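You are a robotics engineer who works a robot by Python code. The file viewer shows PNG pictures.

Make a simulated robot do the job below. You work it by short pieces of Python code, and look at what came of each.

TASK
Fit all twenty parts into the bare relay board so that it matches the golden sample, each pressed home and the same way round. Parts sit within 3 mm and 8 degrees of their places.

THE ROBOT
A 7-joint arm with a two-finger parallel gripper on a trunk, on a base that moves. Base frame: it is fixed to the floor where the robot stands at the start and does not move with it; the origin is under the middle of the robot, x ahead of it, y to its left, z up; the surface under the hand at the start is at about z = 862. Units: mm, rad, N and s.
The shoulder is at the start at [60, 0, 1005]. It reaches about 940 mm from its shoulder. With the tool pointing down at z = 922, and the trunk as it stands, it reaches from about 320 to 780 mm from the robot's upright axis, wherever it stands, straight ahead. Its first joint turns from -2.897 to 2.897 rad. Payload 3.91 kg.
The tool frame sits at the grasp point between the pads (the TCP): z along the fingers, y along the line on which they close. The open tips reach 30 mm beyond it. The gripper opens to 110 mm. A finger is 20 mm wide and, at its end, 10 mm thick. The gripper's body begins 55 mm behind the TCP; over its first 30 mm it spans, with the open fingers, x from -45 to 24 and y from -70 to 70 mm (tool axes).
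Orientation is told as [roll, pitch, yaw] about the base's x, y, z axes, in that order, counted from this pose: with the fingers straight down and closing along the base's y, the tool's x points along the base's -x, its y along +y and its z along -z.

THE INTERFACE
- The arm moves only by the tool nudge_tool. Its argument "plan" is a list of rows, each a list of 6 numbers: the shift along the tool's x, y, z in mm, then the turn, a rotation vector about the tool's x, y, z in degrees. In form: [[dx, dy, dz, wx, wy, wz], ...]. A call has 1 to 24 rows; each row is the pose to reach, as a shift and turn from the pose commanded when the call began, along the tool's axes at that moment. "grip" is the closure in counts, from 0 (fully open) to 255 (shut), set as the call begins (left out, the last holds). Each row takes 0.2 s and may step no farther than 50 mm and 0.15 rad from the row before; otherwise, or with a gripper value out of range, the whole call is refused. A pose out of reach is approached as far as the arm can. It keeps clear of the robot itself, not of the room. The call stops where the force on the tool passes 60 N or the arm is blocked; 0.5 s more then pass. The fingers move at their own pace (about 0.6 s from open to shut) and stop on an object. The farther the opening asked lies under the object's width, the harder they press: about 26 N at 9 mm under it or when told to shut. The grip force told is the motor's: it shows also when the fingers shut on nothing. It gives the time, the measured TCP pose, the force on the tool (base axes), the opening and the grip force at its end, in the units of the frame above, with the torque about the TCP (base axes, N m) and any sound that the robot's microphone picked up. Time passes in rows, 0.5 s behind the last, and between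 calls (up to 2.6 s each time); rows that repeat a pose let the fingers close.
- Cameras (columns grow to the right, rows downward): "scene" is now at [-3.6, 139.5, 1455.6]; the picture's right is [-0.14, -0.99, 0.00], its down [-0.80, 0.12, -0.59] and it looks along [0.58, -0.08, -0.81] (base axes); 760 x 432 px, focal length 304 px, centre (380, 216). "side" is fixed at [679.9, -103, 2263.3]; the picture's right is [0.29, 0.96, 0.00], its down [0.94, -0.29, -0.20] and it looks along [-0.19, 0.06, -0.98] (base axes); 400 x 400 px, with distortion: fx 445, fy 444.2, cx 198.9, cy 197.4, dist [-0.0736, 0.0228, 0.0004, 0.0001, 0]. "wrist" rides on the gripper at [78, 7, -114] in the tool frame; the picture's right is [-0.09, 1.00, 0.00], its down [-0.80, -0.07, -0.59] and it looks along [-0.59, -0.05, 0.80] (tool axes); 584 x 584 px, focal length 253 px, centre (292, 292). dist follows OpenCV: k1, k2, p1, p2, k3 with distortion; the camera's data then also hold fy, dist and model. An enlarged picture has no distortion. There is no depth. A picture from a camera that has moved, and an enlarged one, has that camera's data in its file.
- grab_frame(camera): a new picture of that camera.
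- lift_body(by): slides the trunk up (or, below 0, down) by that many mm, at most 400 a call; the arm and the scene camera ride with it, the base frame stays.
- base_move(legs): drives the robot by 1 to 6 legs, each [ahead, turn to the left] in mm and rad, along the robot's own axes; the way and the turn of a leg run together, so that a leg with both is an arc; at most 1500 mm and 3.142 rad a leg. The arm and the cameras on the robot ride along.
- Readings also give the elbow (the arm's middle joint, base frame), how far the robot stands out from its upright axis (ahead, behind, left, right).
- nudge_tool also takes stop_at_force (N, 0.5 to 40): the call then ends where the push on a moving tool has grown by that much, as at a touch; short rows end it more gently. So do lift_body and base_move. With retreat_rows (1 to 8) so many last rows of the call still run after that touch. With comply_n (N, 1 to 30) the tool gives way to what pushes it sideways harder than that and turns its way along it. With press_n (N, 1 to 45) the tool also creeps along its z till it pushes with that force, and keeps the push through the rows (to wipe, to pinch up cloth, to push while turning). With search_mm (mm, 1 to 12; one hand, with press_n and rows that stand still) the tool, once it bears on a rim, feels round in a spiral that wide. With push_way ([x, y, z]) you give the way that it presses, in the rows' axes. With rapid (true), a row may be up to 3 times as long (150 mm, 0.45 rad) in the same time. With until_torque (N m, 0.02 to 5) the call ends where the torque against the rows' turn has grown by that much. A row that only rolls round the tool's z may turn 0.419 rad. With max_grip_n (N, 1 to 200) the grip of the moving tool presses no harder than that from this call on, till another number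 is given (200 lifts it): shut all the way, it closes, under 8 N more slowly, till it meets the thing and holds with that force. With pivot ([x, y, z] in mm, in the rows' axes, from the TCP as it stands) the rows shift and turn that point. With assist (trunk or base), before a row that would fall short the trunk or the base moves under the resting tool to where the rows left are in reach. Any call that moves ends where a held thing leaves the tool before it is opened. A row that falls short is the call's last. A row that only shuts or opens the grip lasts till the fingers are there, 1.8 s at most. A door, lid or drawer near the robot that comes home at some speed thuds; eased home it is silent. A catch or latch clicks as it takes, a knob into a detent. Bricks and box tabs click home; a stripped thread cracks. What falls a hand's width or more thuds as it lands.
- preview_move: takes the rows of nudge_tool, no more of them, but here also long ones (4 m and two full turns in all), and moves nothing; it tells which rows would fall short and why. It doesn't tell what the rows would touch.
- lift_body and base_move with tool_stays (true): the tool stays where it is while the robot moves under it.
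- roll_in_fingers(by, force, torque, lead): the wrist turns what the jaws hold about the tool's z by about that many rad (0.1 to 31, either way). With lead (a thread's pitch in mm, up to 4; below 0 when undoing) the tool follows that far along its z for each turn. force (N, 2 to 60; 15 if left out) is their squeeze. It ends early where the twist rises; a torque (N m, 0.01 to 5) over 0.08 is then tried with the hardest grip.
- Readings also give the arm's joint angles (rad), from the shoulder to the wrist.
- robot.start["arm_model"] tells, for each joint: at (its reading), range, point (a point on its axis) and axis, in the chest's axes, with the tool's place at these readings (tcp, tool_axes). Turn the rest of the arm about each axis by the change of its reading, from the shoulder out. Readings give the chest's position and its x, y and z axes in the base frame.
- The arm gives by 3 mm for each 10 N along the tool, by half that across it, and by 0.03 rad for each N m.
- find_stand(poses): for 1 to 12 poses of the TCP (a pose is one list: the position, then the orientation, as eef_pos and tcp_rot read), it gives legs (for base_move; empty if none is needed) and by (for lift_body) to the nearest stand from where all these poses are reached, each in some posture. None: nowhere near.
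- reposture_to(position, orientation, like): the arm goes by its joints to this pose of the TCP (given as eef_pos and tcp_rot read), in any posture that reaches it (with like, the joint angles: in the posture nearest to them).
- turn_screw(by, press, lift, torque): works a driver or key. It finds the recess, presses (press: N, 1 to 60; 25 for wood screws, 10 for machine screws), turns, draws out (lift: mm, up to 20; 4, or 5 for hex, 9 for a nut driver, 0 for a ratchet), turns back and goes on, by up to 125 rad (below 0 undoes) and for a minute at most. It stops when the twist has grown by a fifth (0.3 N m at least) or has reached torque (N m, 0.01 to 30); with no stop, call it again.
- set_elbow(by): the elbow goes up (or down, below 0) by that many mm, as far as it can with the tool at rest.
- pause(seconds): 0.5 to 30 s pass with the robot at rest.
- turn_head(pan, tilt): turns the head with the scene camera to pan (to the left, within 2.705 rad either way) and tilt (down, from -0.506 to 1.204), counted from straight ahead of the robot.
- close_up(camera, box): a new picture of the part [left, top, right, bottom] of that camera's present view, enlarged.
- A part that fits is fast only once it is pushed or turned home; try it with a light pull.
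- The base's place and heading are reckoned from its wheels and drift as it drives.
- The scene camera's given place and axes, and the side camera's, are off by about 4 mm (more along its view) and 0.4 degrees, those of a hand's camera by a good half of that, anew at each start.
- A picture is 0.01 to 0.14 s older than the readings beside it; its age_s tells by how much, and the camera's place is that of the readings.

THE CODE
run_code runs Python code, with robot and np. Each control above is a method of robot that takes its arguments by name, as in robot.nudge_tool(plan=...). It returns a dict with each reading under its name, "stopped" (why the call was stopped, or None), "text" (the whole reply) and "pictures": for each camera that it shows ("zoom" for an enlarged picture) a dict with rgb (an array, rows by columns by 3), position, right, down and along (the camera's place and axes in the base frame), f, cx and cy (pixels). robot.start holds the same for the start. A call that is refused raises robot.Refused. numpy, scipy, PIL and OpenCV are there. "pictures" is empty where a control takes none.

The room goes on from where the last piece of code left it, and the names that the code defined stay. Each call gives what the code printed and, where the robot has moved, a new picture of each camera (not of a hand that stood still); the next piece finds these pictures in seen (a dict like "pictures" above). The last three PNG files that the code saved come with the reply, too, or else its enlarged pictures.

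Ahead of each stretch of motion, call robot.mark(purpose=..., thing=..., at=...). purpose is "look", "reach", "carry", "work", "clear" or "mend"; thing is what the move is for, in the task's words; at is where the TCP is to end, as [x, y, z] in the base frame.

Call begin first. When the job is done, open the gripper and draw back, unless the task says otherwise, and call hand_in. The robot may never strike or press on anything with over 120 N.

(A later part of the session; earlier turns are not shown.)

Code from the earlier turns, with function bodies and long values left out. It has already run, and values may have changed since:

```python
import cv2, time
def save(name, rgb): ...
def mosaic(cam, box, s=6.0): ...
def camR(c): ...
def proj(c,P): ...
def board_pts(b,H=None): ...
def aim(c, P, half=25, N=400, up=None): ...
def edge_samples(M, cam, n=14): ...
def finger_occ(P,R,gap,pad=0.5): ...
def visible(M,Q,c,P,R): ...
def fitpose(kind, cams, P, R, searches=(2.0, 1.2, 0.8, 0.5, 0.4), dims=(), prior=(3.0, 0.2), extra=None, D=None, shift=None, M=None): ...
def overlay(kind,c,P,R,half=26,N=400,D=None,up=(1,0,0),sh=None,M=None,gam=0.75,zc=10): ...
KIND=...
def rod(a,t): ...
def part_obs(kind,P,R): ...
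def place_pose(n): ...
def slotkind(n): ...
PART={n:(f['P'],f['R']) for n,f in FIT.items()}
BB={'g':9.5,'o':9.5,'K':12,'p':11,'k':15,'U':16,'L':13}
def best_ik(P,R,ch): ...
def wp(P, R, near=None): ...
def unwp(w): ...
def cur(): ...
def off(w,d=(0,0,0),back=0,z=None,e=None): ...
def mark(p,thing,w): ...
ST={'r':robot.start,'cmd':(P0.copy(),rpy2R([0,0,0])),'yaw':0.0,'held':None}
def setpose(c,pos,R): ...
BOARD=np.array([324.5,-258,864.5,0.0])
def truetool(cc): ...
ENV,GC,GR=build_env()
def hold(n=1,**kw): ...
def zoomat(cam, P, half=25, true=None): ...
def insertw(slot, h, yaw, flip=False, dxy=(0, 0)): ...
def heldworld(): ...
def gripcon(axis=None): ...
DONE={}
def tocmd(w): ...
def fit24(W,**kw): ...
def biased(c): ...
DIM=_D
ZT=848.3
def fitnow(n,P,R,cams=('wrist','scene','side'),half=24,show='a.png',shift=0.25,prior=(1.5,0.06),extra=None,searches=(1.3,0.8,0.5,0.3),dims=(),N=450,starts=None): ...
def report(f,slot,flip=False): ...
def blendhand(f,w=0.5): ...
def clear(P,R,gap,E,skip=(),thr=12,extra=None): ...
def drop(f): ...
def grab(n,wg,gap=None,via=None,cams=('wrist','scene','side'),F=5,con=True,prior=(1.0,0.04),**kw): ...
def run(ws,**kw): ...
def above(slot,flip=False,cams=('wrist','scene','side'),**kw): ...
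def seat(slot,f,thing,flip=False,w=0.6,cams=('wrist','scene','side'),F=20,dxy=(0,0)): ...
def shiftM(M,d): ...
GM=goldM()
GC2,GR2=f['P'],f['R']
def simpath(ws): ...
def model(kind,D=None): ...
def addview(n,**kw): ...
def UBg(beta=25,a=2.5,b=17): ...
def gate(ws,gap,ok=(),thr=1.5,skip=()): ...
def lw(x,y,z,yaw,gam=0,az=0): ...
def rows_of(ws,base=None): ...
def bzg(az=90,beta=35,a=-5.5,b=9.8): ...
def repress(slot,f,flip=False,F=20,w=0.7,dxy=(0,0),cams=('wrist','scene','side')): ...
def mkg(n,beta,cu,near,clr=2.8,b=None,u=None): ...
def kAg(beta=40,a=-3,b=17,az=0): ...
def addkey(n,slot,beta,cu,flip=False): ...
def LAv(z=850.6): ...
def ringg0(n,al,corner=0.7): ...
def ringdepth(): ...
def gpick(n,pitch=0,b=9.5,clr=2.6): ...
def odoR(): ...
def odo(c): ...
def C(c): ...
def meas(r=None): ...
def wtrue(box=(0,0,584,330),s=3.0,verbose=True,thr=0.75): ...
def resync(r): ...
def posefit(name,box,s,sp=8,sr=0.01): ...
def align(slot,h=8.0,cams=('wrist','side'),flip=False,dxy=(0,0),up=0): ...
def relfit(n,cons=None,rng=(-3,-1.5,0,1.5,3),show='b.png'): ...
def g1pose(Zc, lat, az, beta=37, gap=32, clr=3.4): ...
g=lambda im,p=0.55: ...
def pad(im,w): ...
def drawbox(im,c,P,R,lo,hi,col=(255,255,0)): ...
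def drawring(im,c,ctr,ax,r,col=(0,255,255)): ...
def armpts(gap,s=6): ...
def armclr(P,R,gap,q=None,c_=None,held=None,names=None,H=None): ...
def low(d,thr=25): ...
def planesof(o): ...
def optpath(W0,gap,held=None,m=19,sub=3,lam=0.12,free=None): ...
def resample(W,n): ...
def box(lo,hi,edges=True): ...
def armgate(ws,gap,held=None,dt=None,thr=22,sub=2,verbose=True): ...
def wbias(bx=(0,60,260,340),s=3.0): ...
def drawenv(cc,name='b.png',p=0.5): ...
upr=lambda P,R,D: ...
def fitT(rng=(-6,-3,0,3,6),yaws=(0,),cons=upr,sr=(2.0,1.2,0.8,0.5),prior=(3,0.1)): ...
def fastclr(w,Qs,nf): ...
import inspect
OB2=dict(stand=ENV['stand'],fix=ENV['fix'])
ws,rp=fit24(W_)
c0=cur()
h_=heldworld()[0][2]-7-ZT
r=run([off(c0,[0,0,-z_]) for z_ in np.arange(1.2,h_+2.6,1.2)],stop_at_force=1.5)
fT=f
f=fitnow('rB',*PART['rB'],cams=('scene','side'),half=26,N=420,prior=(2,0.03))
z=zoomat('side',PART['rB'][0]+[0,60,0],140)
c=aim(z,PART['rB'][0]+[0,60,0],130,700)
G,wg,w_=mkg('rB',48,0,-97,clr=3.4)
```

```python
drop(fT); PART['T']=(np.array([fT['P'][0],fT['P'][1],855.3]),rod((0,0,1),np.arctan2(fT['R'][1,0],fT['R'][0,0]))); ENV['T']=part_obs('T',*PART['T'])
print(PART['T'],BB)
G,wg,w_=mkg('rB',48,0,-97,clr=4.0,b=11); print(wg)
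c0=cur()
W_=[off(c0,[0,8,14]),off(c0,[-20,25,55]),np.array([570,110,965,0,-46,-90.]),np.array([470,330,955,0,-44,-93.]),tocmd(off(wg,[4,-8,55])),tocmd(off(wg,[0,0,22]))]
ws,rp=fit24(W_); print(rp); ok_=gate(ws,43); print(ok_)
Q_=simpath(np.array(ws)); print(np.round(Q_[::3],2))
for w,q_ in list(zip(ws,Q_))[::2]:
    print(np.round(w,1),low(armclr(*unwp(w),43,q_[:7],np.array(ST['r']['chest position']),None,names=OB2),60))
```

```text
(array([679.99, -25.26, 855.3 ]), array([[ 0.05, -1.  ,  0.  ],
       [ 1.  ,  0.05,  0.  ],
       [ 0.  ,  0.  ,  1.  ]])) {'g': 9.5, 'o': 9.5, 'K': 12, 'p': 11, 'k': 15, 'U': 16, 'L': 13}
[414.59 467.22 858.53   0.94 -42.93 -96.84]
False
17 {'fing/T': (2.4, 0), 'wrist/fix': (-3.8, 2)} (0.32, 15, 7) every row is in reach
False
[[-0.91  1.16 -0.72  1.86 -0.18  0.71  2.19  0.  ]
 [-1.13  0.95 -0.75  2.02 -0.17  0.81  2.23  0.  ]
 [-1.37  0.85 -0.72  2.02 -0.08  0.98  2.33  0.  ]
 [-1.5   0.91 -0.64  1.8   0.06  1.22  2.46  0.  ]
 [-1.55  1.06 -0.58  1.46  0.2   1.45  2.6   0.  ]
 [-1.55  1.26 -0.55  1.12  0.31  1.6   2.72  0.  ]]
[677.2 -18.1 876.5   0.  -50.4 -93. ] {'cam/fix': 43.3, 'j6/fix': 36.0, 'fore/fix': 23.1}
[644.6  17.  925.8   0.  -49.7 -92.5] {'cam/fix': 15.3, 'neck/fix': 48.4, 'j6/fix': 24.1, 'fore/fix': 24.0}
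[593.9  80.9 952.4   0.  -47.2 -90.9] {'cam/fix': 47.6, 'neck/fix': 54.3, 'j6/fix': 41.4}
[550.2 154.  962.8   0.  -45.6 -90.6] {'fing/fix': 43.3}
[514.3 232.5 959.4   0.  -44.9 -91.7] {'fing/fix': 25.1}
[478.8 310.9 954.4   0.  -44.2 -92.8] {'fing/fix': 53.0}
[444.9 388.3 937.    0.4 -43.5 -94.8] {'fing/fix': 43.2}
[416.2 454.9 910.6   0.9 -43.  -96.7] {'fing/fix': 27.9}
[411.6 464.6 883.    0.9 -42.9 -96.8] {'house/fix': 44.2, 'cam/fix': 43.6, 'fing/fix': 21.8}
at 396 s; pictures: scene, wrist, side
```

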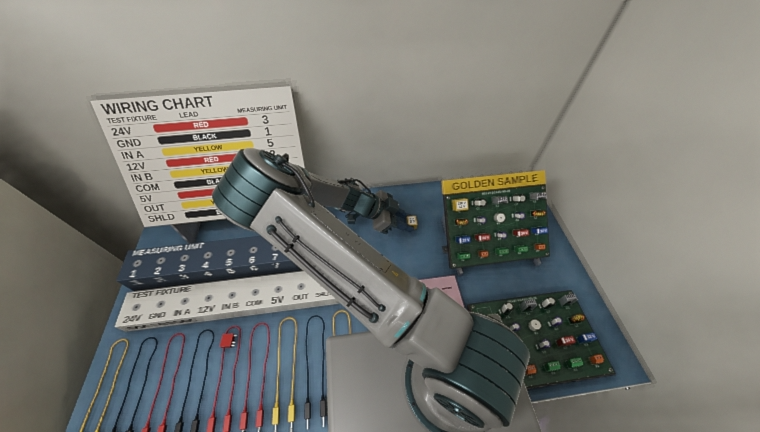

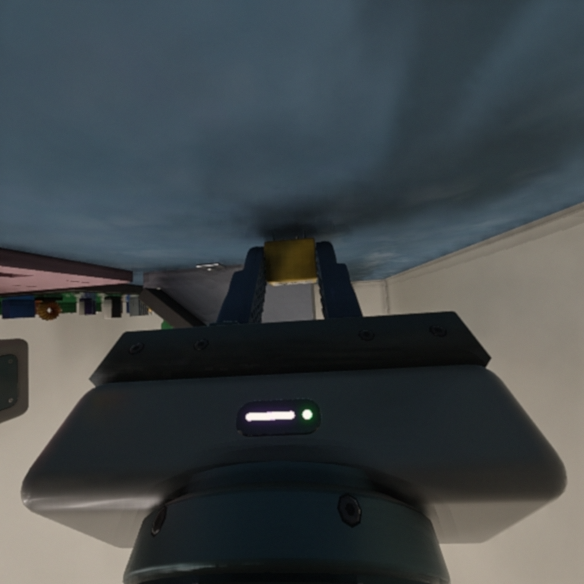

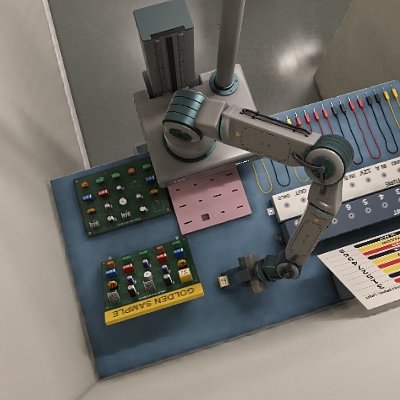

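```python
W_=[off(c0,[0,2,16]),off(c0,[-12,4,60]),np.array([570,70,975,0,-43,-90.]),np.array([465,330,965,0,-43,-93.]),tocmd(off(wg,[3,-6,55])),tocmd(off(wg,[0,0,22]))]
ws,rp=fit24(W_); print(rp); ok_=gate(ws,43); print(ok_)
Q_=simpath(np.array(ws)); mins={}
for w,q_ in zip(ws,Q_):
    for k_,v_ in low(armclr(*unwp(w),43,q_[:7],np.array(ST['r']['chest position']),None,names=OB2),60).items(): mins[k_]=min(mins.get(k_,99),v_)
print(mins)
if min(mins.values())>18:
    mark('clear','transformer',ws[1]); r=hold(1,gap=43)
    mark('reach','red relay',wg); r=run(ws,rapid=rp); print(r['stopped'])
    cc=wbias((60,60,520,380),2.0); f=relfit('rB')
```

```text
False
17 {'fing/T': (2.7, 0)} (0.32, 15, 7) every row is in reach
True
{'cam/fix': 31.7, 'j6/fix': 37.7, 'fore/fix': 26.0, 'fing/fix': 21.8, 'house/fix': 44.2}
t 397.1 tip [676.4 -24.2 867.1] [ -0.1 -50.6 -92.9] F [-0.1, -0.1, -0.7] gap 43.0 gf 0.0 | err [-1.2  0.2  1.7] [-0.2  0.1 -0. ] |  ['mean force: [-0.16, -0.59, 0.2]']
t 400.9 tip [410.4 465.3 882.8] [  1.  -42.9 -96.9] F [-0.8, -0.1, 0.5] gap 43.0 gf 0.0 | err [-1.2  0.7 -0.2] [ 0.  -0.1 -0. ] |  []
None
tip [412.54 465.91 881.68   1.02 -42.78 -96.88] true-cmd [ 1.44  1.06 -1.26  0.07  0.15 -0.04]
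rB rel dP [-0.26  0.18  0.98] [0.68 0.37 0.32] [0.07] [0.05 0.22 0.11 0.19 0.18 0.23]
at 401 s; pictures: scene, wrist, side, b.png
```

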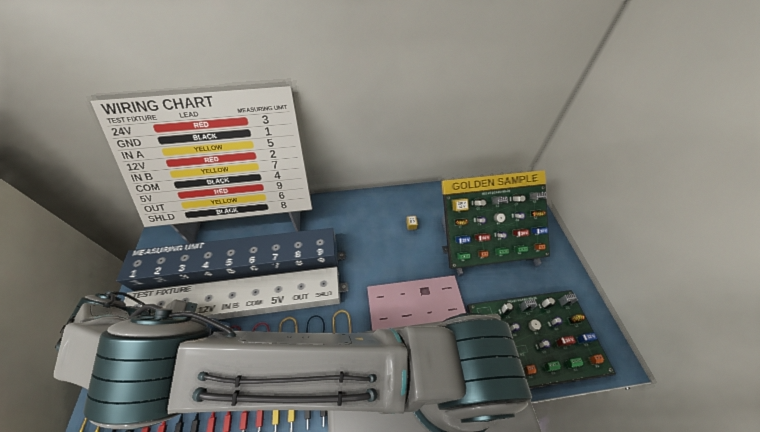

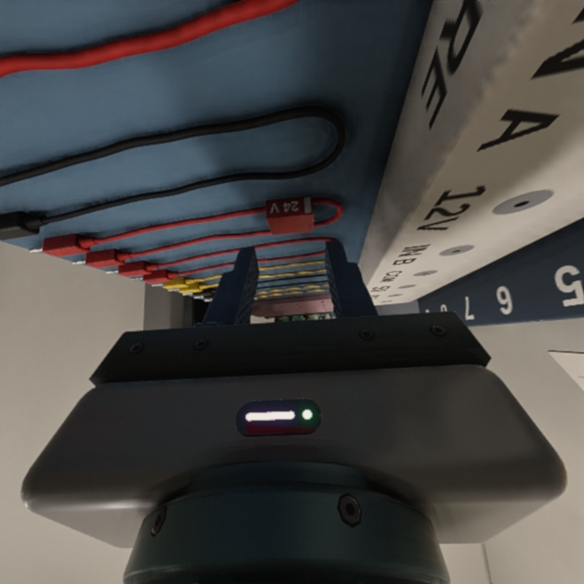

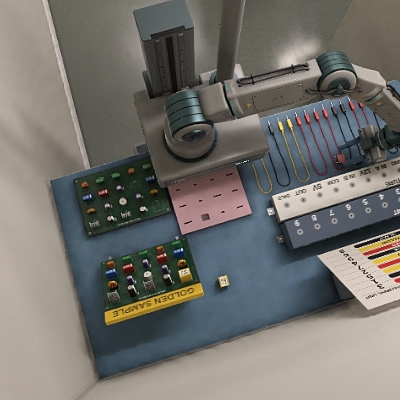

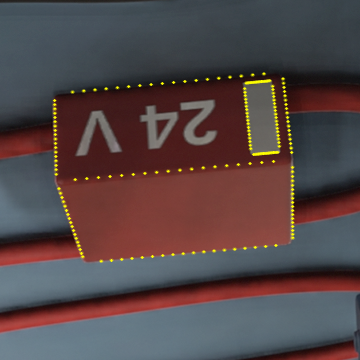

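```python
PART['rB']=(f['P'],f['R']); ENV['rB']=part_obs('K',*PART['rB'])
G,wg,w_=mkg('rB',48,0,-97,clr=3.6,b=11); print(wg, wg-wp(*ST['T'],near=-97))
f=grab('rB',wg,F=3,cams=('wrist','side'))
```

```text
[414.3  467.35 859.23   0.34 -42.3  -96.12] [  1.77   1.43 -22.44  -0.68   0.48   0.77]
t 402.5 tip [413.  466.1 861.3] [  0.2 -42.4 -96. ] F [0.0, -0.3, 0.2] gap 43.0 gf 0.1 | err [ 0.1 -0.2  0.9] [0.1 0.  0. ] |  []
t 403.1 tip [412.6 466.9 860.7] [  0.2 -42.4 -96. ] F [0.1, 0.4, 1.2] gap 27.7 gf 26.1 | err [-0.3  0.7 -0.1] [0.1 0.  0. ] |  ['mean force: [0.04, 0.23, 0.3]']
holes 0 slots 0 rms 0.00 true tip [416.08 467.64 859.84   0.34 -42.38 -95.91] true-expected [0. 0. 0. 0. 0. 0.] true-cmd [ 3.16  1.45 -1.    0.08  0.07  0.16]
rB P [414.47 455.93 854.78] dP [ 1.28 -0.45 -0.47] dR [-0.5   0.27 -0.25] med [0.06, 0.16] [117, 115] sd [0.07 0.19 0.08 0.24 0.18 0.2 ] sh [-0.09 -0.25] {}
in hand [-5.31 -0.47 41.7 ] [-0.5   0.27 -0.25]
at 403 s; pictures: scene, wrist, side, a.png
```

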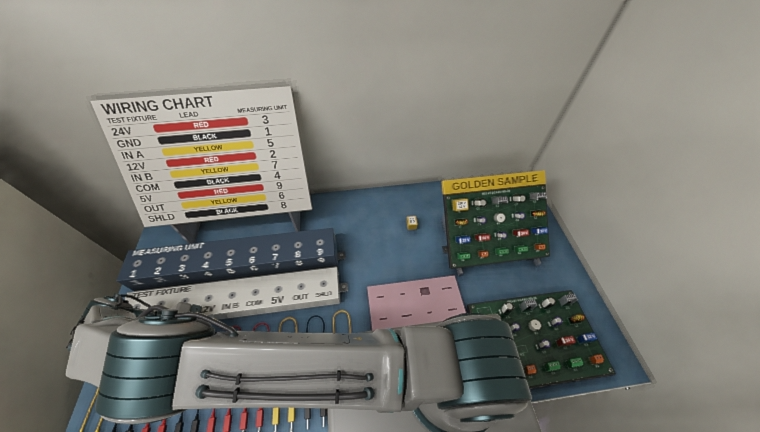

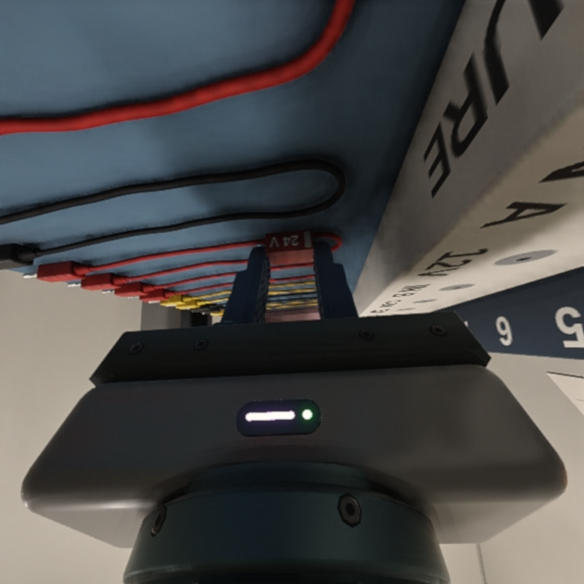

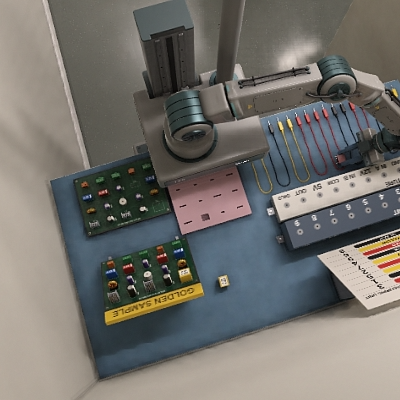

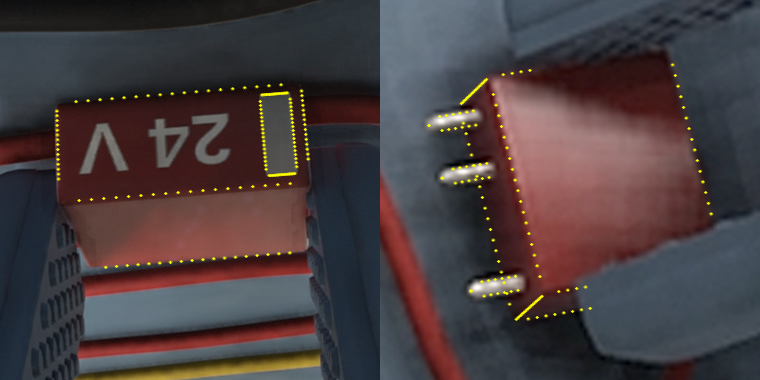

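```python
c0=cur(); wi=insertw('K2',11,0); print(wi)
W_=[off(c0,[0,0,22]),lw(420,450,925,-92,40,80),lw(460,290,958,-62,34,50),lw(472,80,955,-32,36,20),lw(450,-120,945,-10,41,3),tocmd(off(wi,[75,0,42])),tocmd(off(wi,[12,0,26])),tocmd(wi)]
ws,rp=fit24(W_); print(rp); ok_=gate(ws,28,thr=1.0); print(ok_)
Q_=simpath(np.array(ws)); chp=np.array(ST['r']['chest position'])
OB3=dict(plat=[(np.array([200,44,962.5]),np.eye(3),np.array([150,171,42.5]))],gold=ENV['gold'],fix=ENV['fix'])
for w,q_ in zip(ws,Q_):
    P_,R_=unwp(w); print(np.round(w,1),round(np.linalg.norm(P_-205*R_[:,2]-chp-[60,0,0])),low(armclr(P_,R_,28,q_[:7],chp,None,names=OB3),45),np.round(q_[:7],2))
```

```text
[ 307.23 -205.65  887.24    0.68   48.45    0.28]
False
23 {'held/board': (3.7, 22)} (0.18, 22, 4) every row is in reach
True
[412.9 466.2 874.3   0.3 -42.4 -96.1] 663 {'house/fix': 35.7, 'cam/fix': 36.9, 'fing/fix': 25.3} [-1.51  1.28 -0.47  1.09  0.26  1.57  2.76]
[416.1 459.  901.7  -2.8 -41.1 -93.2] 650 {'fing/fix': 31.0} [-1.51  1.2  -0.48  1.17  0.26  1.56  2.7 ]
[424.3 432.2 927.   -9.3 -36.5 -86.3] 614 {'fing/fix': 38.5} [-1.5   1.06 -0.48  1.37  0.26  1.45  2.55]
[432.5 400.1 935.3 -14.6 -31.  -79.9] 576 {'fing/fix': 41.3} [-1.46  0.95 -0.46  1.54  0.26  1.32  2.39]
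[440.3 368.9 941.7 -19.5 -25.6 -73.9] 545 {'fing/fix': 44.4} [-1.4   0.87 -0.43  1.68  0.26  1.23  2.22]
[447.7 338.8 947.9 -24.2 -20.5 -68. ] 521 {} [-1.32  0.8  -0.41  1.77  0.26  1.19  2.05]
[454.4 306.9 952.9 -28.1 -15.1 -62.5] 499 {} [-1.24  0.75 -0.38  1.85  0.25  1.15  1.87]
[459.7 271.6 956.2 -30.6  -9.3 -57.4] 475 {} [-1.15  0.7  -0.35  1.94  0.24  1.11  1.69]
[463.3 232.  957.2 -31.4  -2.9 -52.8] 446 {} [-1.06  0.65 -0.33  2.04  0.23  1.05  1.49]
[465.7 190.2 956.6 -31.    3.7 -48.6] 418 {} [-0.94  0.6  -0.32  2.14  0.22  0.99  1.28]
[468.1 148.2 956.  -30.5  10.4 -44.5] 398 {} [-0.81  0.58 -0.3   2.2   0.21  0.96  1.06]
[469.7 105.2 955.2 -29.6  16.9 -40.1] 385 {} [-0.68  0.57 -0.3   2.25  0.18  0.95  0.85]
[468.8  61.3 953.8 -27.5  22.5 -35.4] 373 {} [-0.55  0.57 -0.3   2.28  0.15  0.93  0.64]
[465.1  17.7 951.9 -24.   27.  -30.3] 363 {} [-0.42  0.57 -0.31  2.32  0.1   0.9   0.44]
[460.4 -25.8 949.7 -19.9  31.  -25.2] 359 {} [-0.28  0.58 -0.32  2.33  0.06  0.89  0.24]
[455.4 -69.4 947.5 -15.8  35.  -20. ] 366 {} [-0.15  0.61 -0.34  2.31  0.01  0.9   0.06]
[ 444.7 -112.1  944.2  -11.4   39.1  -14.5] 375 {'house/gold': 39.4} [-0.03  0.65 -0.35  2.28 -0.05  0.91 -0.11]
[ 424.1 -151.2  939.1   -6.8   42.9   -8.8] 380 {'house/gold': 42.3} [ 0.08  0.69 -0.37  2.26 -0.11  0.92 -0.25]
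[ 394.9 -184.9  932.4   -2.2   46.3   -3.2] 381 {} [ 0.17  0.74 -0.39  2.26 -0.17  0.9  -0.37]
[ 356.5 -205.5  923.     0.6   48.4    0.2] 369 {} [ 0.23  0.79 -0.42  2.3  -0.23  0.83 -0.43]
[ 322.4 -205.8  912.     0.7   48.4    0.3] 345 {'house/plat': 32.3} [ 0.26  0.82 -0.45  2.37 -0.26  0.72 -0.43]
[ 308.5 -205.8  895.1    0.7   48.4    0.3] 340 {'house/plat': 25.6} [ 0.28  0.87 -0.45  2.39 -0.27  0.65 -0.43]
[ 304.7 -205.8  887.     0.7   48.4    0.3] 340 {'house/plat': 24.8} [ 0.28  0.9  -0.44  2.39 -0.27  0.62 -0.42]
at 403 s; pictures: scene, wrist, side
```

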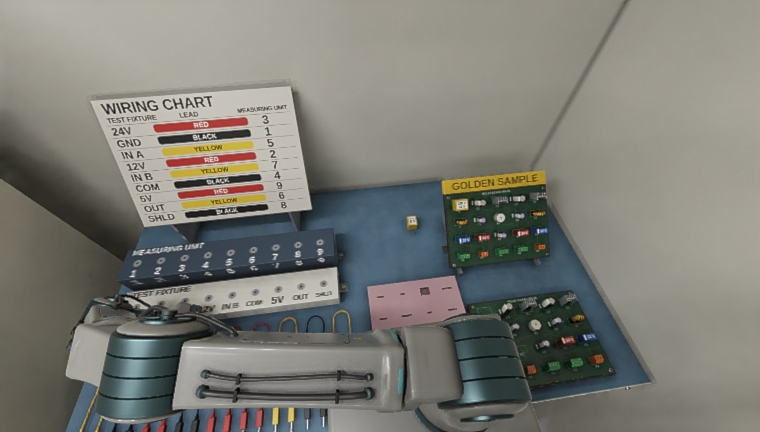

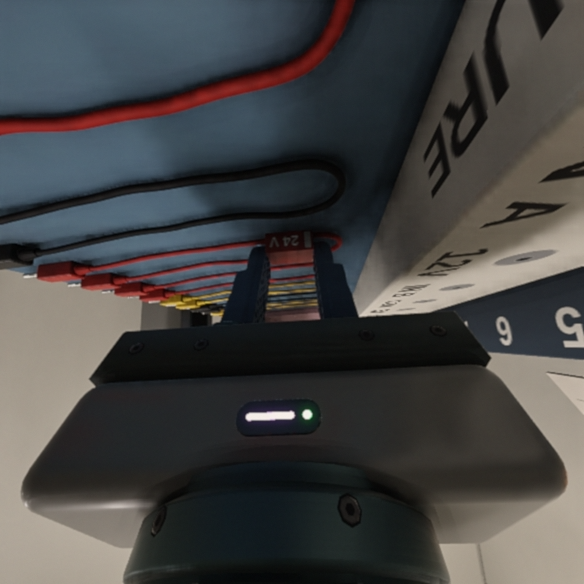

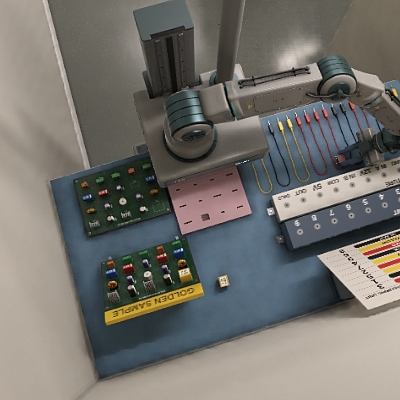

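```python
mark('carry','red relay',wi)
r=run(ws[:2]); wtrue(); f=fitnow('rB',*heldworld(),cams=('wrist','side'),half=40,N=420,extra=gripcon(),prior=(0.7,0.03))
```

```text
t 404.0 tip [415.6 460.7 901.2] [ -3.  -41.4 -93.2] F [-0.1, 0.6, -0.4] gap 27.7 gf 26.1 | err [-0.4  1.8 -0.5] [-0.2  0.2 -0.2] |  []
holes 0 slots 0 rms 0.00 true tip [418.25 460.96 897.64  -2.91 -41.43 -93.28] true-expected [0. 0. 0. 0. 0. 0.] true-cmd [ 2.31  1.26 -3.81 -0.08 -0.28 -0.09]
rB P [416.66 449.7  892.48] dP [0.13 0.36 0.06] dR [ 0.45 -0.08  0.3 ] med [0.08, 0.13] [114, 117] sd [0.07 0.2  0.09 0.25 0.21 0.22] sh [ 0.09 -0.41] {}
at 404 s; pictures: scene, wrist, side, a.png
```

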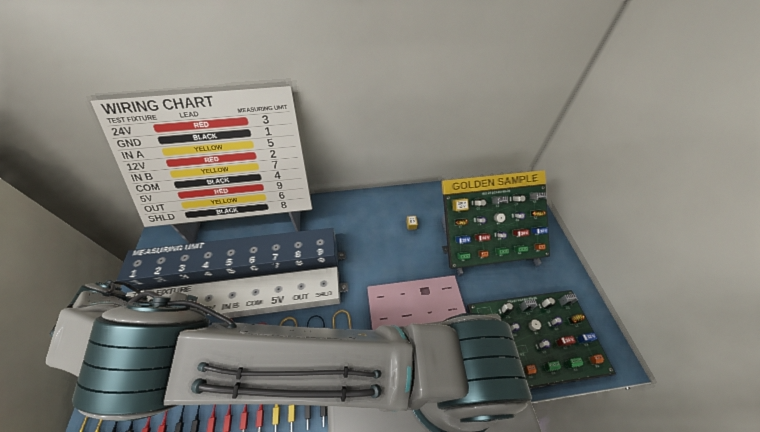

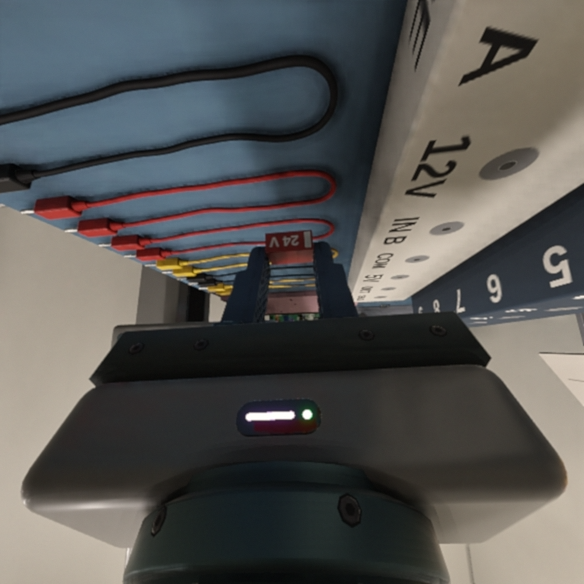

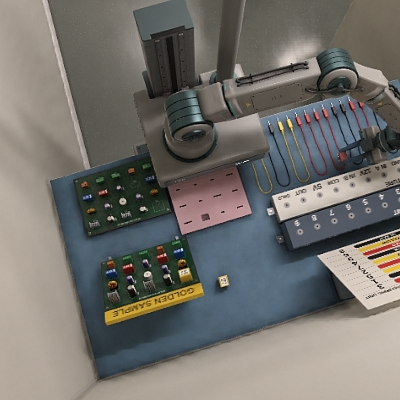

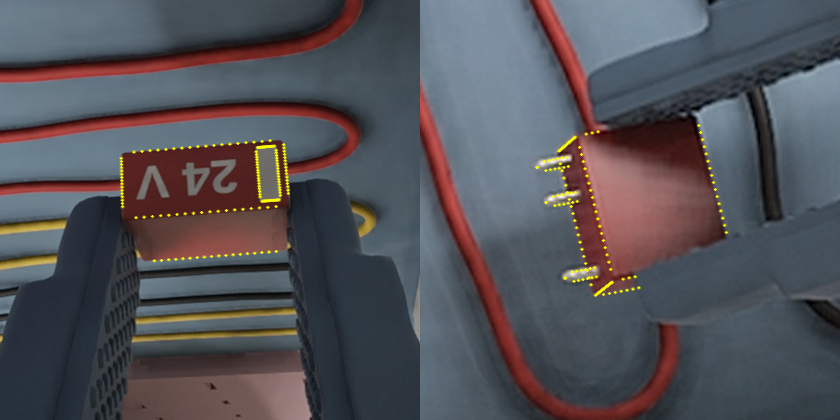

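```python
r=run(ws[2:],rapid=rp); print(r['stopped'],r['joint angles'])
f=above('K2',cams=('wrist','side','scene'))
```

```text
t 408.8 tip [ 303.9 -209.6  888.5] [ 0.7 48.4  0.4] F [-0.7, -0.2, -0.2] gap 27.7 gf 25.5 | err [-0.9 -3.7  1.5] [ 0.  -0.   0.1] |  []
  (resync position)
None [0.321, 0.887, -0.426, 2.384, -0.316, 0.627, -0.396]
holes 0 slots 0 rms 0.00 true tip [ 307.3  -209.46  889.72    0.86   48.46    0.31] true-expected [0. 0. 0. 0. 0. 0.] true-cmd [3.45 0.1  1.22 0.18 0.02 0.03]
rB P [ 301.98 -209.5   877.96] dP [-0.08  0.28 -0.02] dR [ 0.65  0.18 -0.36] med [0.05, 0.14, 0.17] [121, 111, 128] sd [0.09 0.07 0.22 0.25 0.16 0.15] sh [-0.75 -0.53  0.65  0.65] {}
K2 offset [-0.02 -3.5  13.46] tilt/yaw [ 0.77  0.2  -0.47] pin tips [-0.04 -3.4   6.46]
at 409 s; pictures: scene, wrist, side, a.png
```

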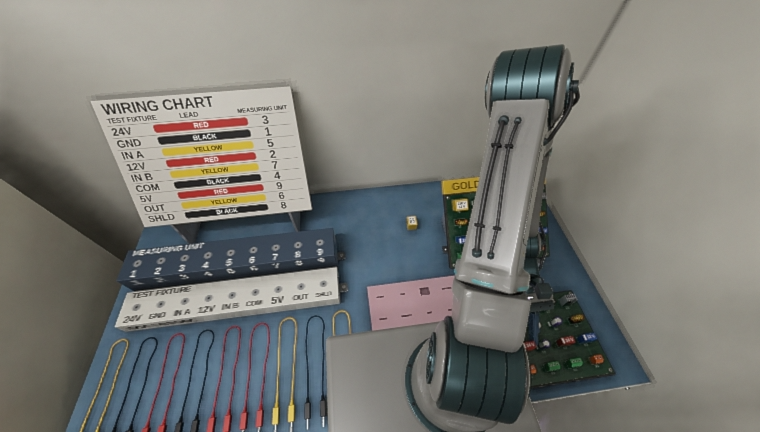

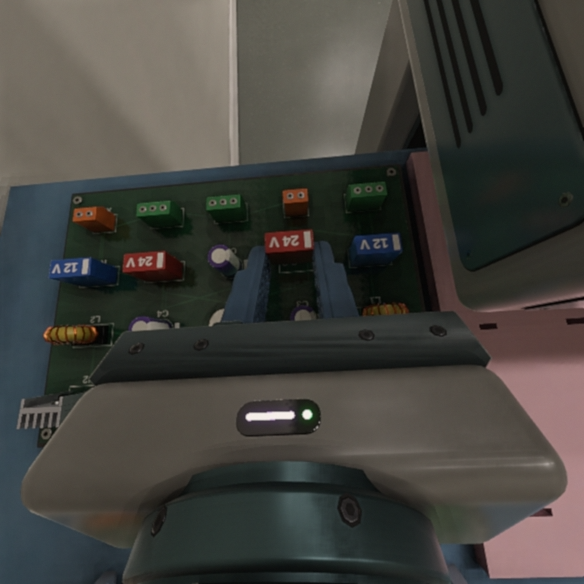

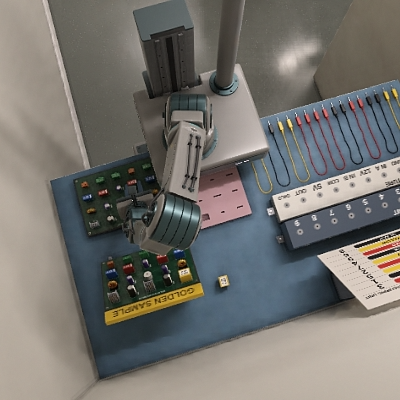

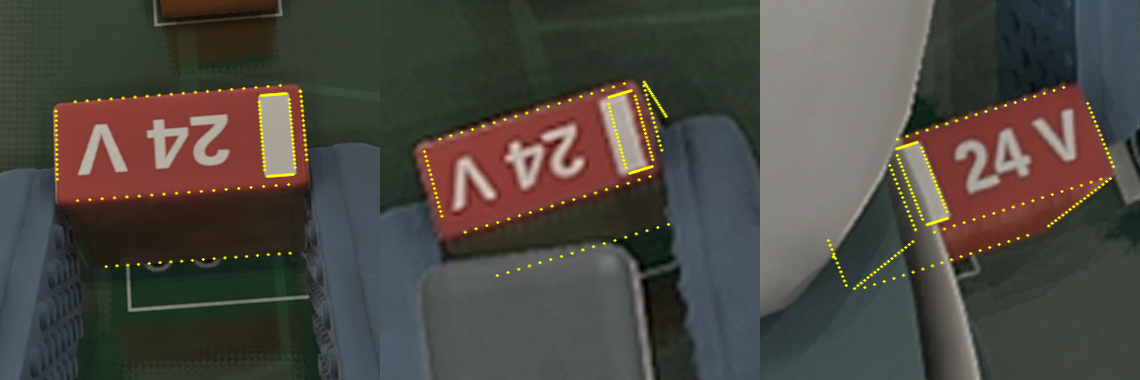

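```python
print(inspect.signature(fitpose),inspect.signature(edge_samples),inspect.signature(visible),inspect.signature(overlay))
print([ (m['t'],list(m.keys())) for m in GM[:6]]); print(GM[0])
for k_ in 'Kgo': print(k_,[(m['t'],list(m.keys())) for m in model(k_)])
print(model('K')[0]); print(model('g')[1]); print({s:slotkind(s) for s in DONE})
print(GC2,GR2)
```

```text
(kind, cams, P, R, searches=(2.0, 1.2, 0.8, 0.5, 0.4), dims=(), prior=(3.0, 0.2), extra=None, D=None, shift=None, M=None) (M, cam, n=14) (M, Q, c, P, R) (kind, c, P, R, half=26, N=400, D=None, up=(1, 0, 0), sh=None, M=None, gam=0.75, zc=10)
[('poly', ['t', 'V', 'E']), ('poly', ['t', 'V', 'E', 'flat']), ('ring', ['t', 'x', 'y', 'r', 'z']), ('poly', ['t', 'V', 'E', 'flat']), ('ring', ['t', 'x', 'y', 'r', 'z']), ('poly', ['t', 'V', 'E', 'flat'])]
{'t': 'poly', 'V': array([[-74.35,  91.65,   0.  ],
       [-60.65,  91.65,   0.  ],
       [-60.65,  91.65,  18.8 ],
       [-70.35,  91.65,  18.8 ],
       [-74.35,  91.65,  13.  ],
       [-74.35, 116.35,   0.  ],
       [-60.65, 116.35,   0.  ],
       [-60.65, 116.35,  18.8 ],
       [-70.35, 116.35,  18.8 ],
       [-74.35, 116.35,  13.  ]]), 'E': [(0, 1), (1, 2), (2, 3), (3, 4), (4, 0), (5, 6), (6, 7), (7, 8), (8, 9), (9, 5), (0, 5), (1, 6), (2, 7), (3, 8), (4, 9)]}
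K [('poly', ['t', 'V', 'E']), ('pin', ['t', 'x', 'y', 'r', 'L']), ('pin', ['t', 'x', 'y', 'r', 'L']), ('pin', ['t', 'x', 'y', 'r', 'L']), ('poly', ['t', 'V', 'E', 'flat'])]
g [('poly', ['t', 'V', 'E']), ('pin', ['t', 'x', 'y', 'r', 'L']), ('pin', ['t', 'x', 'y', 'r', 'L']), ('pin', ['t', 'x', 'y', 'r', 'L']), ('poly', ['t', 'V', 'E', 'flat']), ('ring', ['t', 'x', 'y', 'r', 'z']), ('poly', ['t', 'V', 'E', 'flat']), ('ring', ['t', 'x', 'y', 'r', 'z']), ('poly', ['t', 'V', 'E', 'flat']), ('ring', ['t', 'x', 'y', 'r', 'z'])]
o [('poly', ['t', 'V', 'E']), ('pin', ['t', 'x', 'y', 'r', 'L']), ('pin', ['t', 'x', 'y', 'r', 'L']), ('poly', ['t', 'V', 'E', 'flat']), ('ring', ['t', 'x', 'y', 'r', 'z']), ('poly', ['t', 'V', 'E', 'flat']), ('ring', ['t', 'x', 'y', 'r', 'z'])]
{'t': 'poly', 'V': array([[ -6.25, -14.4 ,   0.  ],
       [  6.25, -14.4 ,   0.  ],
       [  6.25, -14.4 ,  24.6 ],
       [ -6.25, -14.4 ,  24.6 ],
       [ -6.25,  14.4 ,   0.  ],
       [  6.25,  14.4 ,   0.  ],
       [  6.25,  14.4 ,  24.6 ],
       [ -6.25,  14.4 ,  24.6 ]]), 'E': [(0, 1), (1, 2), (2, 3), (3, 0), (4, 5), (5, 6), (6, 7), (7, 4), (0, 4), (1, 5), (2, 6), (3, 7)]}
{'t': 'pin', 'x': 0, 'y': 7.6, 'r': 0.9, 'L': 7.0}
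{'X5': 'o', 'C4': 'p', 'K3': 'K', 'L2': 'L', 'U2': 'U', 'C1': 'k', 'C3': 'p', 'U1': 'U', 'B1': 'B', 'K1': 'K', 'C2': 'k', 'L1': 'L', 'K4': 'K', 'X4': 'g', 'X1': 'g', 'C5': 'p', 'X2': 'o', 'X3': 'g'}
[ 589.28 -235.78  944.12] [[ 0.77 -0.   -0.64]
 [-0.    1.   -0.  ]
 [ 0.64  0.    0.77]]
at 409 s; pictures: none, as the robot has not moved
```

```python
BC=np.array([324.5,-258,864.5])
def comp(slots_):
    M=[]
    for s in slots_:
        P,R=place_pose(s); d=P-BC
        for m in model(slotkind(s)):
            if m['t']=='pin': continue
            m=dict(m)
            if m['t']=='poly': m['V']=np.array(m['V'])@R.T+d
            elif m['t']=='ring': m['x']=m['x']+d[0]; m['y']=m['y']+d[1]
            else: continue
            M.append(m)
    return M
def boardloc(slots_,bx=(30,150,440,330),s=4.0,prior=(2.0,0.004),show='b.png',searches=(2.0,1.2,0.8,0.5,0.3)):
    M=comp(slots_); m=mosaic('wrist',list(bx),s); m['name']='wrist'; c=biased(C(m)); c['occ']=finger_occ(*truetool(c),ST['r']['finger_gap'])
    f=fitpose('T',[c],BC,np.eye(3),M=M,searches=searches,prior=prior); dR=f['R'].T
    cc=setpose(c,BC+dR@(c['position']-f['P']),dR@camR(c)); T=truetool(cc); ST['T']=T; ST['wc']=cc
    print('board fit',f['med'],f['n'],f['sd'],'true tip',wp(*T,near=ST['yaw']),'true-expected',wp(*T,near=ST['yaw'])-wp(*truetool(c),near=ST['yaw']),'true-cmd',wp(*T,near=ST['yaw'])-cur())
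    if show:
        cc['occ']=finger_occ(*T,ST['r']['finger_gap']); im=np.clip(255*(cc['rgb']/255.)**0.7,0,255).astype(np.uint8); Q,_,_=edge_samples(M,(cc['position']-BC)); v=visible(M,Q,cc,BC,np.eye(3))
        for u in proj(cc,BC+Q[v]): cv2.circle(im,tuple(np.round(u).astype(int)),1,(255,255,0),-1)
        for u in proj(cc,board_pts(BOARD)): cv2.circle(im,tuple(np.round(u).astype(int)),2,(255,0,255),-1)
        save(show,im)
    return cc
REF=['X1','X2','X3','X4','X5','K1','K3','K4']
cc=boardloc(REF)
f=fitnow('rB',*heldworld(),cams=('wrist','side'),half=24,N=520,extra=gripcon(),prior=(0.7,0.03)); report(f,'K2')
```

```text
board fit [0.12] [1520] [0.02 0.03 0.04 0.02 0.04 0.01] true tip [ 306.18 -210.83  889.11    0.97   48.41    0.47] true-expected [-1.12 -1.37 -0.61  0.11 -0.05  0.16] true-cmd [ 2.33 -1.27  0.61  0.29 -0.03  0.19]
rB P [ 301.53 -210.98  879.18] dP [0.57 0.16 1.82] dR [ 0.42  0.73 -0.11] med [0.05, 0.1] [124, 131] sd [0.1  0.07 0.24 0.28 0.16 0.17] sh [-0.05 -0.05] {}
K2 offset [-0.47 -4.98 14.68] tilt/yaw [ 0.61  0.7  -0.14] pin tips [-0.56 -4.9   7.68]
at 409 s; pictures: b.png, a.png
```

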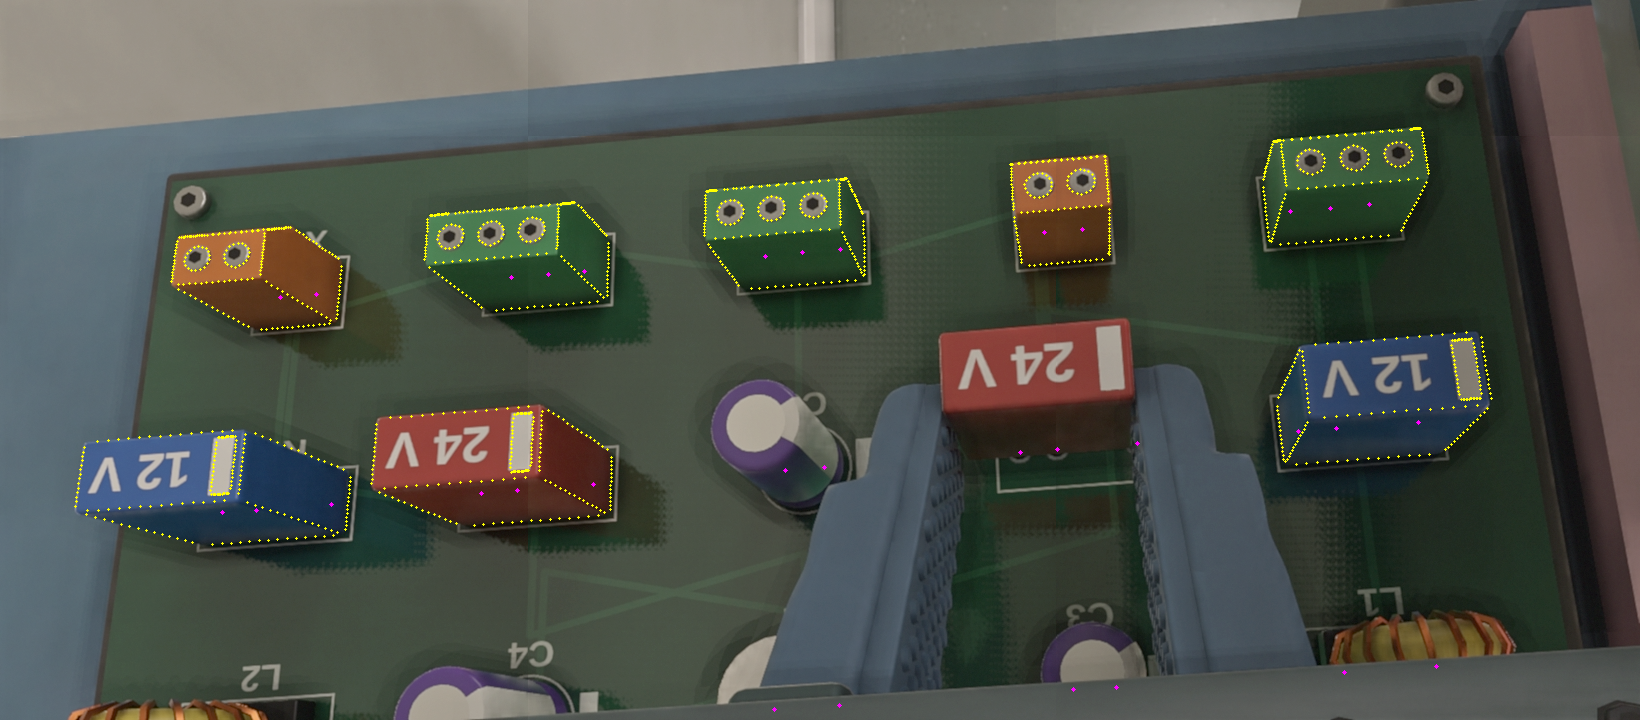

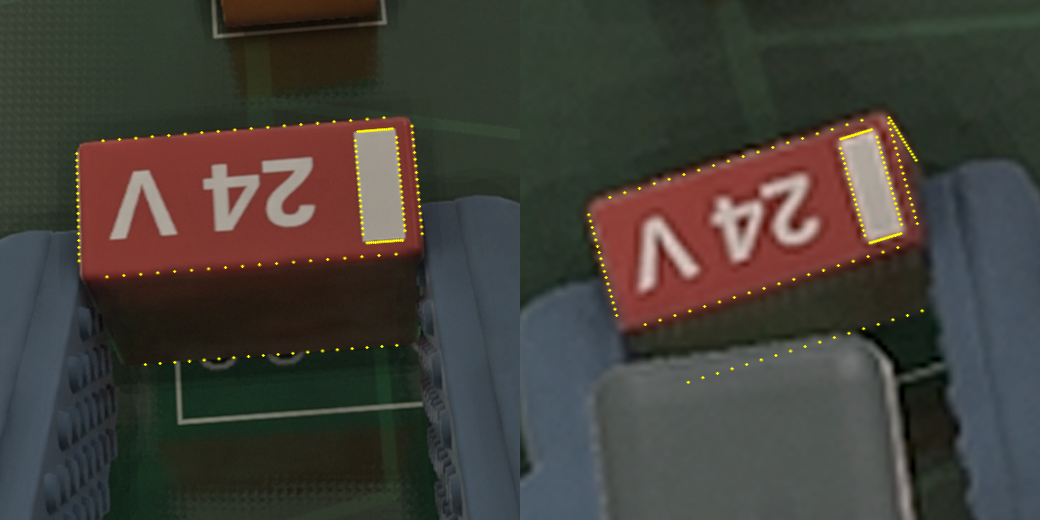

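```python
wtrue0=wtrue
def wtrue(*a,**k): return boardloc(REF,show=None)
blendhand(f,0.5)
f=align('K2',9.0)
```

```text
t 409.7 tip [ 303.9 -200.9  884.8] [ 0.1 48.  -0.2] F [0.9, 0.5, -0.5] gap 27.7 gf 25.9 | err [-0.7  3.5  1.1] [-0.  -0.1 -0.1] |  []
  (resync position)
board fit [0.13] [1532] [0.02 0.02 0.04 0.02 0.04 0.01] true tip [ 306.4  -202.21  883.94    0.1    48.04   -0.21] true-expected [-0.28 -1.99 -0.46 -0.05  0.05 -0.08] true-cmd [ 2.53 -1.28 -0.93  0.02 -0.07 -0.13]
rB P [ 301.85 -202.36  874.13] dP [0.33 0.18 1.05] dR [ 0.43  0.49 -0.12] med [0.03, 0.1] [125, 127] sd [0.09 0.07 0.23 0.27 0.16 0.17] sh [-0.14 -0.14] {}
K2 offset [-0.15  3.64  9.63] tilt/yaw [ 0.25  0.45 -0.24] pin tips [-0.2   3.67  2.63]
at 410 s; pictures: scene, wrist, side, a.png
```

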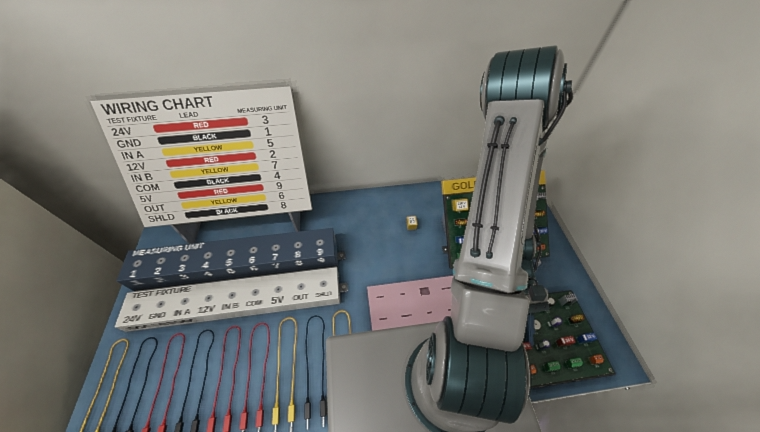

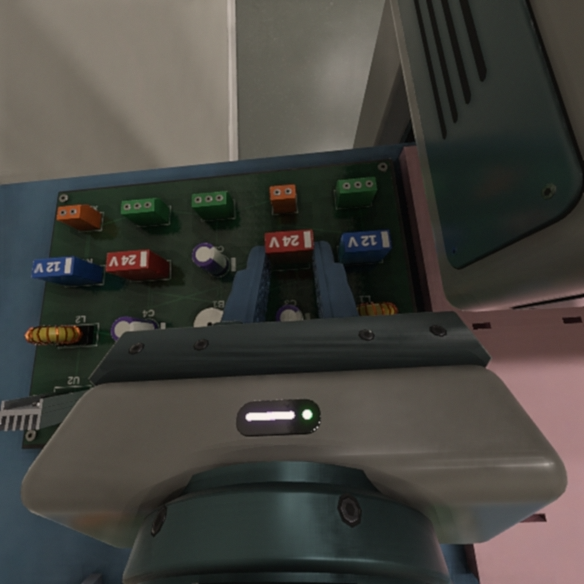

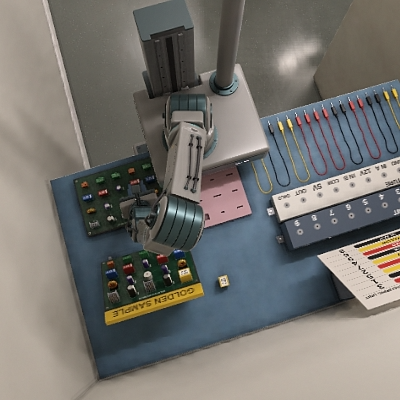

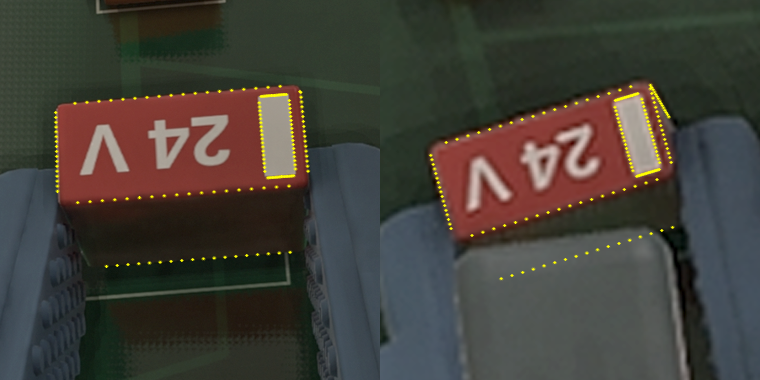

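```python
blendhand(f,0.5)
f=align('K2',8.6)
```

```text
t 410.6 tip [ 303.5 -204.   882.7] [ 0.1 48.  -0.2] F [-0.5, 0.0, 1.0] gap 27.7 gf 26.1 | err [-0.6  0.3 -1.7] [ 0.   0.1 -0.3] |  []
board fit [0.12] [1502] [0.02 0.02 0.04 0.02 0.04 0.01] true tip [ 306.57 -205.3   882.58    0.11   47.97   -0.2 ] true-expected [ 0.64 -1.48 -0.49  0.09 -0.07  0.05] true-cmd [ 2.67 -0.98 -1.13  0.09  0.06 -0.25]
rB P [ 302.3  -205.49  872.8 ] dP [0.42 0.06 0.56] dR [ 0.13 -0.49 -0.04] med [0.04, 0.1] [125, 124] sd [0.09 0.07 0.24 0.28 0.16 0.17] sh [-0.18 -0.13] {}
K2 offset [0.3  0.51 8.3 ] tilt/yaw [ 0.17 -0.36 -0.21] pin tips [0.34 0.53 1.3 ]
at 411 s; pictures: scene, wrist, side, a.png
```

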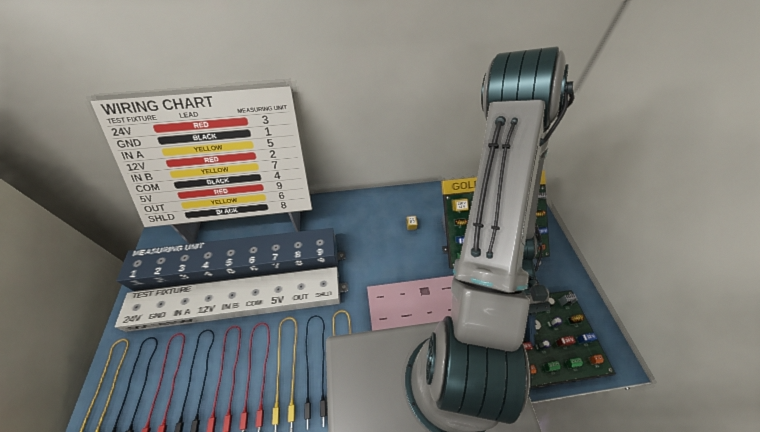

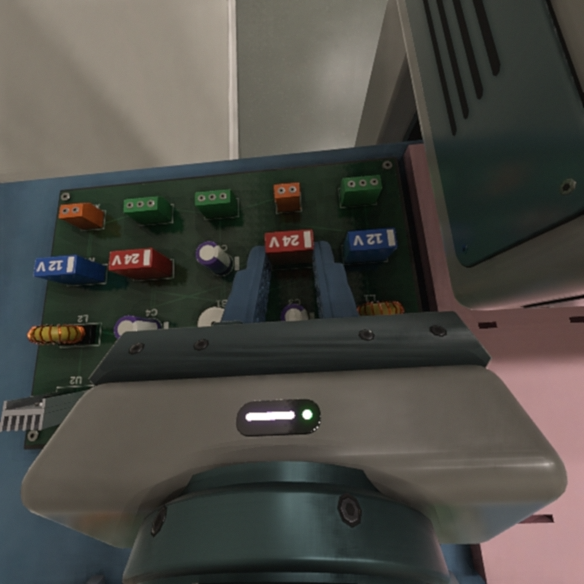

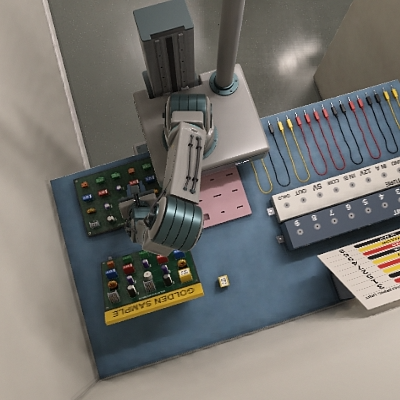

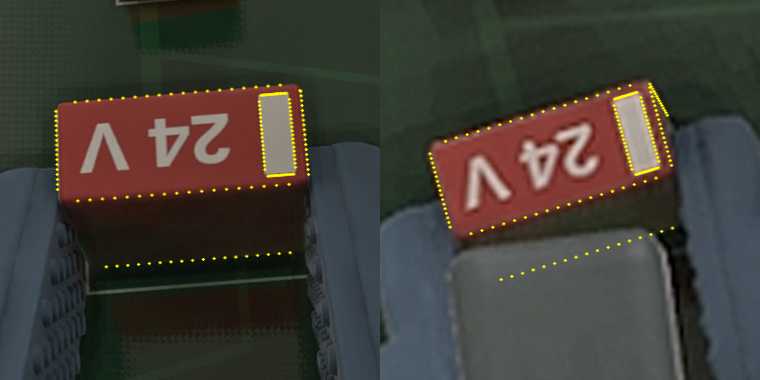

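```python
f=seat('K2',f,'red relay',w=0.6,cams=('wrist','side'))
```

```text
t 413.5 tip [ 304.5 -204.4  876.8] [-0.1 48.4  0.1] F [-0.5, 0.1, 0.4] gap 27.7 gf 26.1 | err [ 2.   0.3 11.2] [ 0.   0.3 -0. ] | stopped in row 12: the force on the tool changed by as much as was asked; the commanded pose now lies on the row's line, as far along as the tool got ['heard: snap']
board fit [0.12] [1399] [0.02 0.02 0.04 0.02 0.04 0.01] true tip [ 306.56 -205.41  875.11    0.04   48.56    0.06] true-expected [-0.91 -0.64 -0.21 -0.09  0.14 -0.03] true-cmd [ 3.14 -0.64 -1.81  0.2   0.49 -0.06]
rB P [ 302.31 -205.58  865.49] dP [0.3  0.08 0.34] dR [ 0.25 -0.53 -0.06] med [0.03, 0.1] [127, 130] sd [0.1  0.07 0.24 0.27 0.16 0.16] sh [-0.14 -0.14] {}
K2 offset [0.31 0.42 0.99] tilt/yaw [ 0.32 -0.1   0.05] pin tips [ 0.32  0.46 -6.01]
at 414 s; pictures: scene, wrist, side, a.png
```

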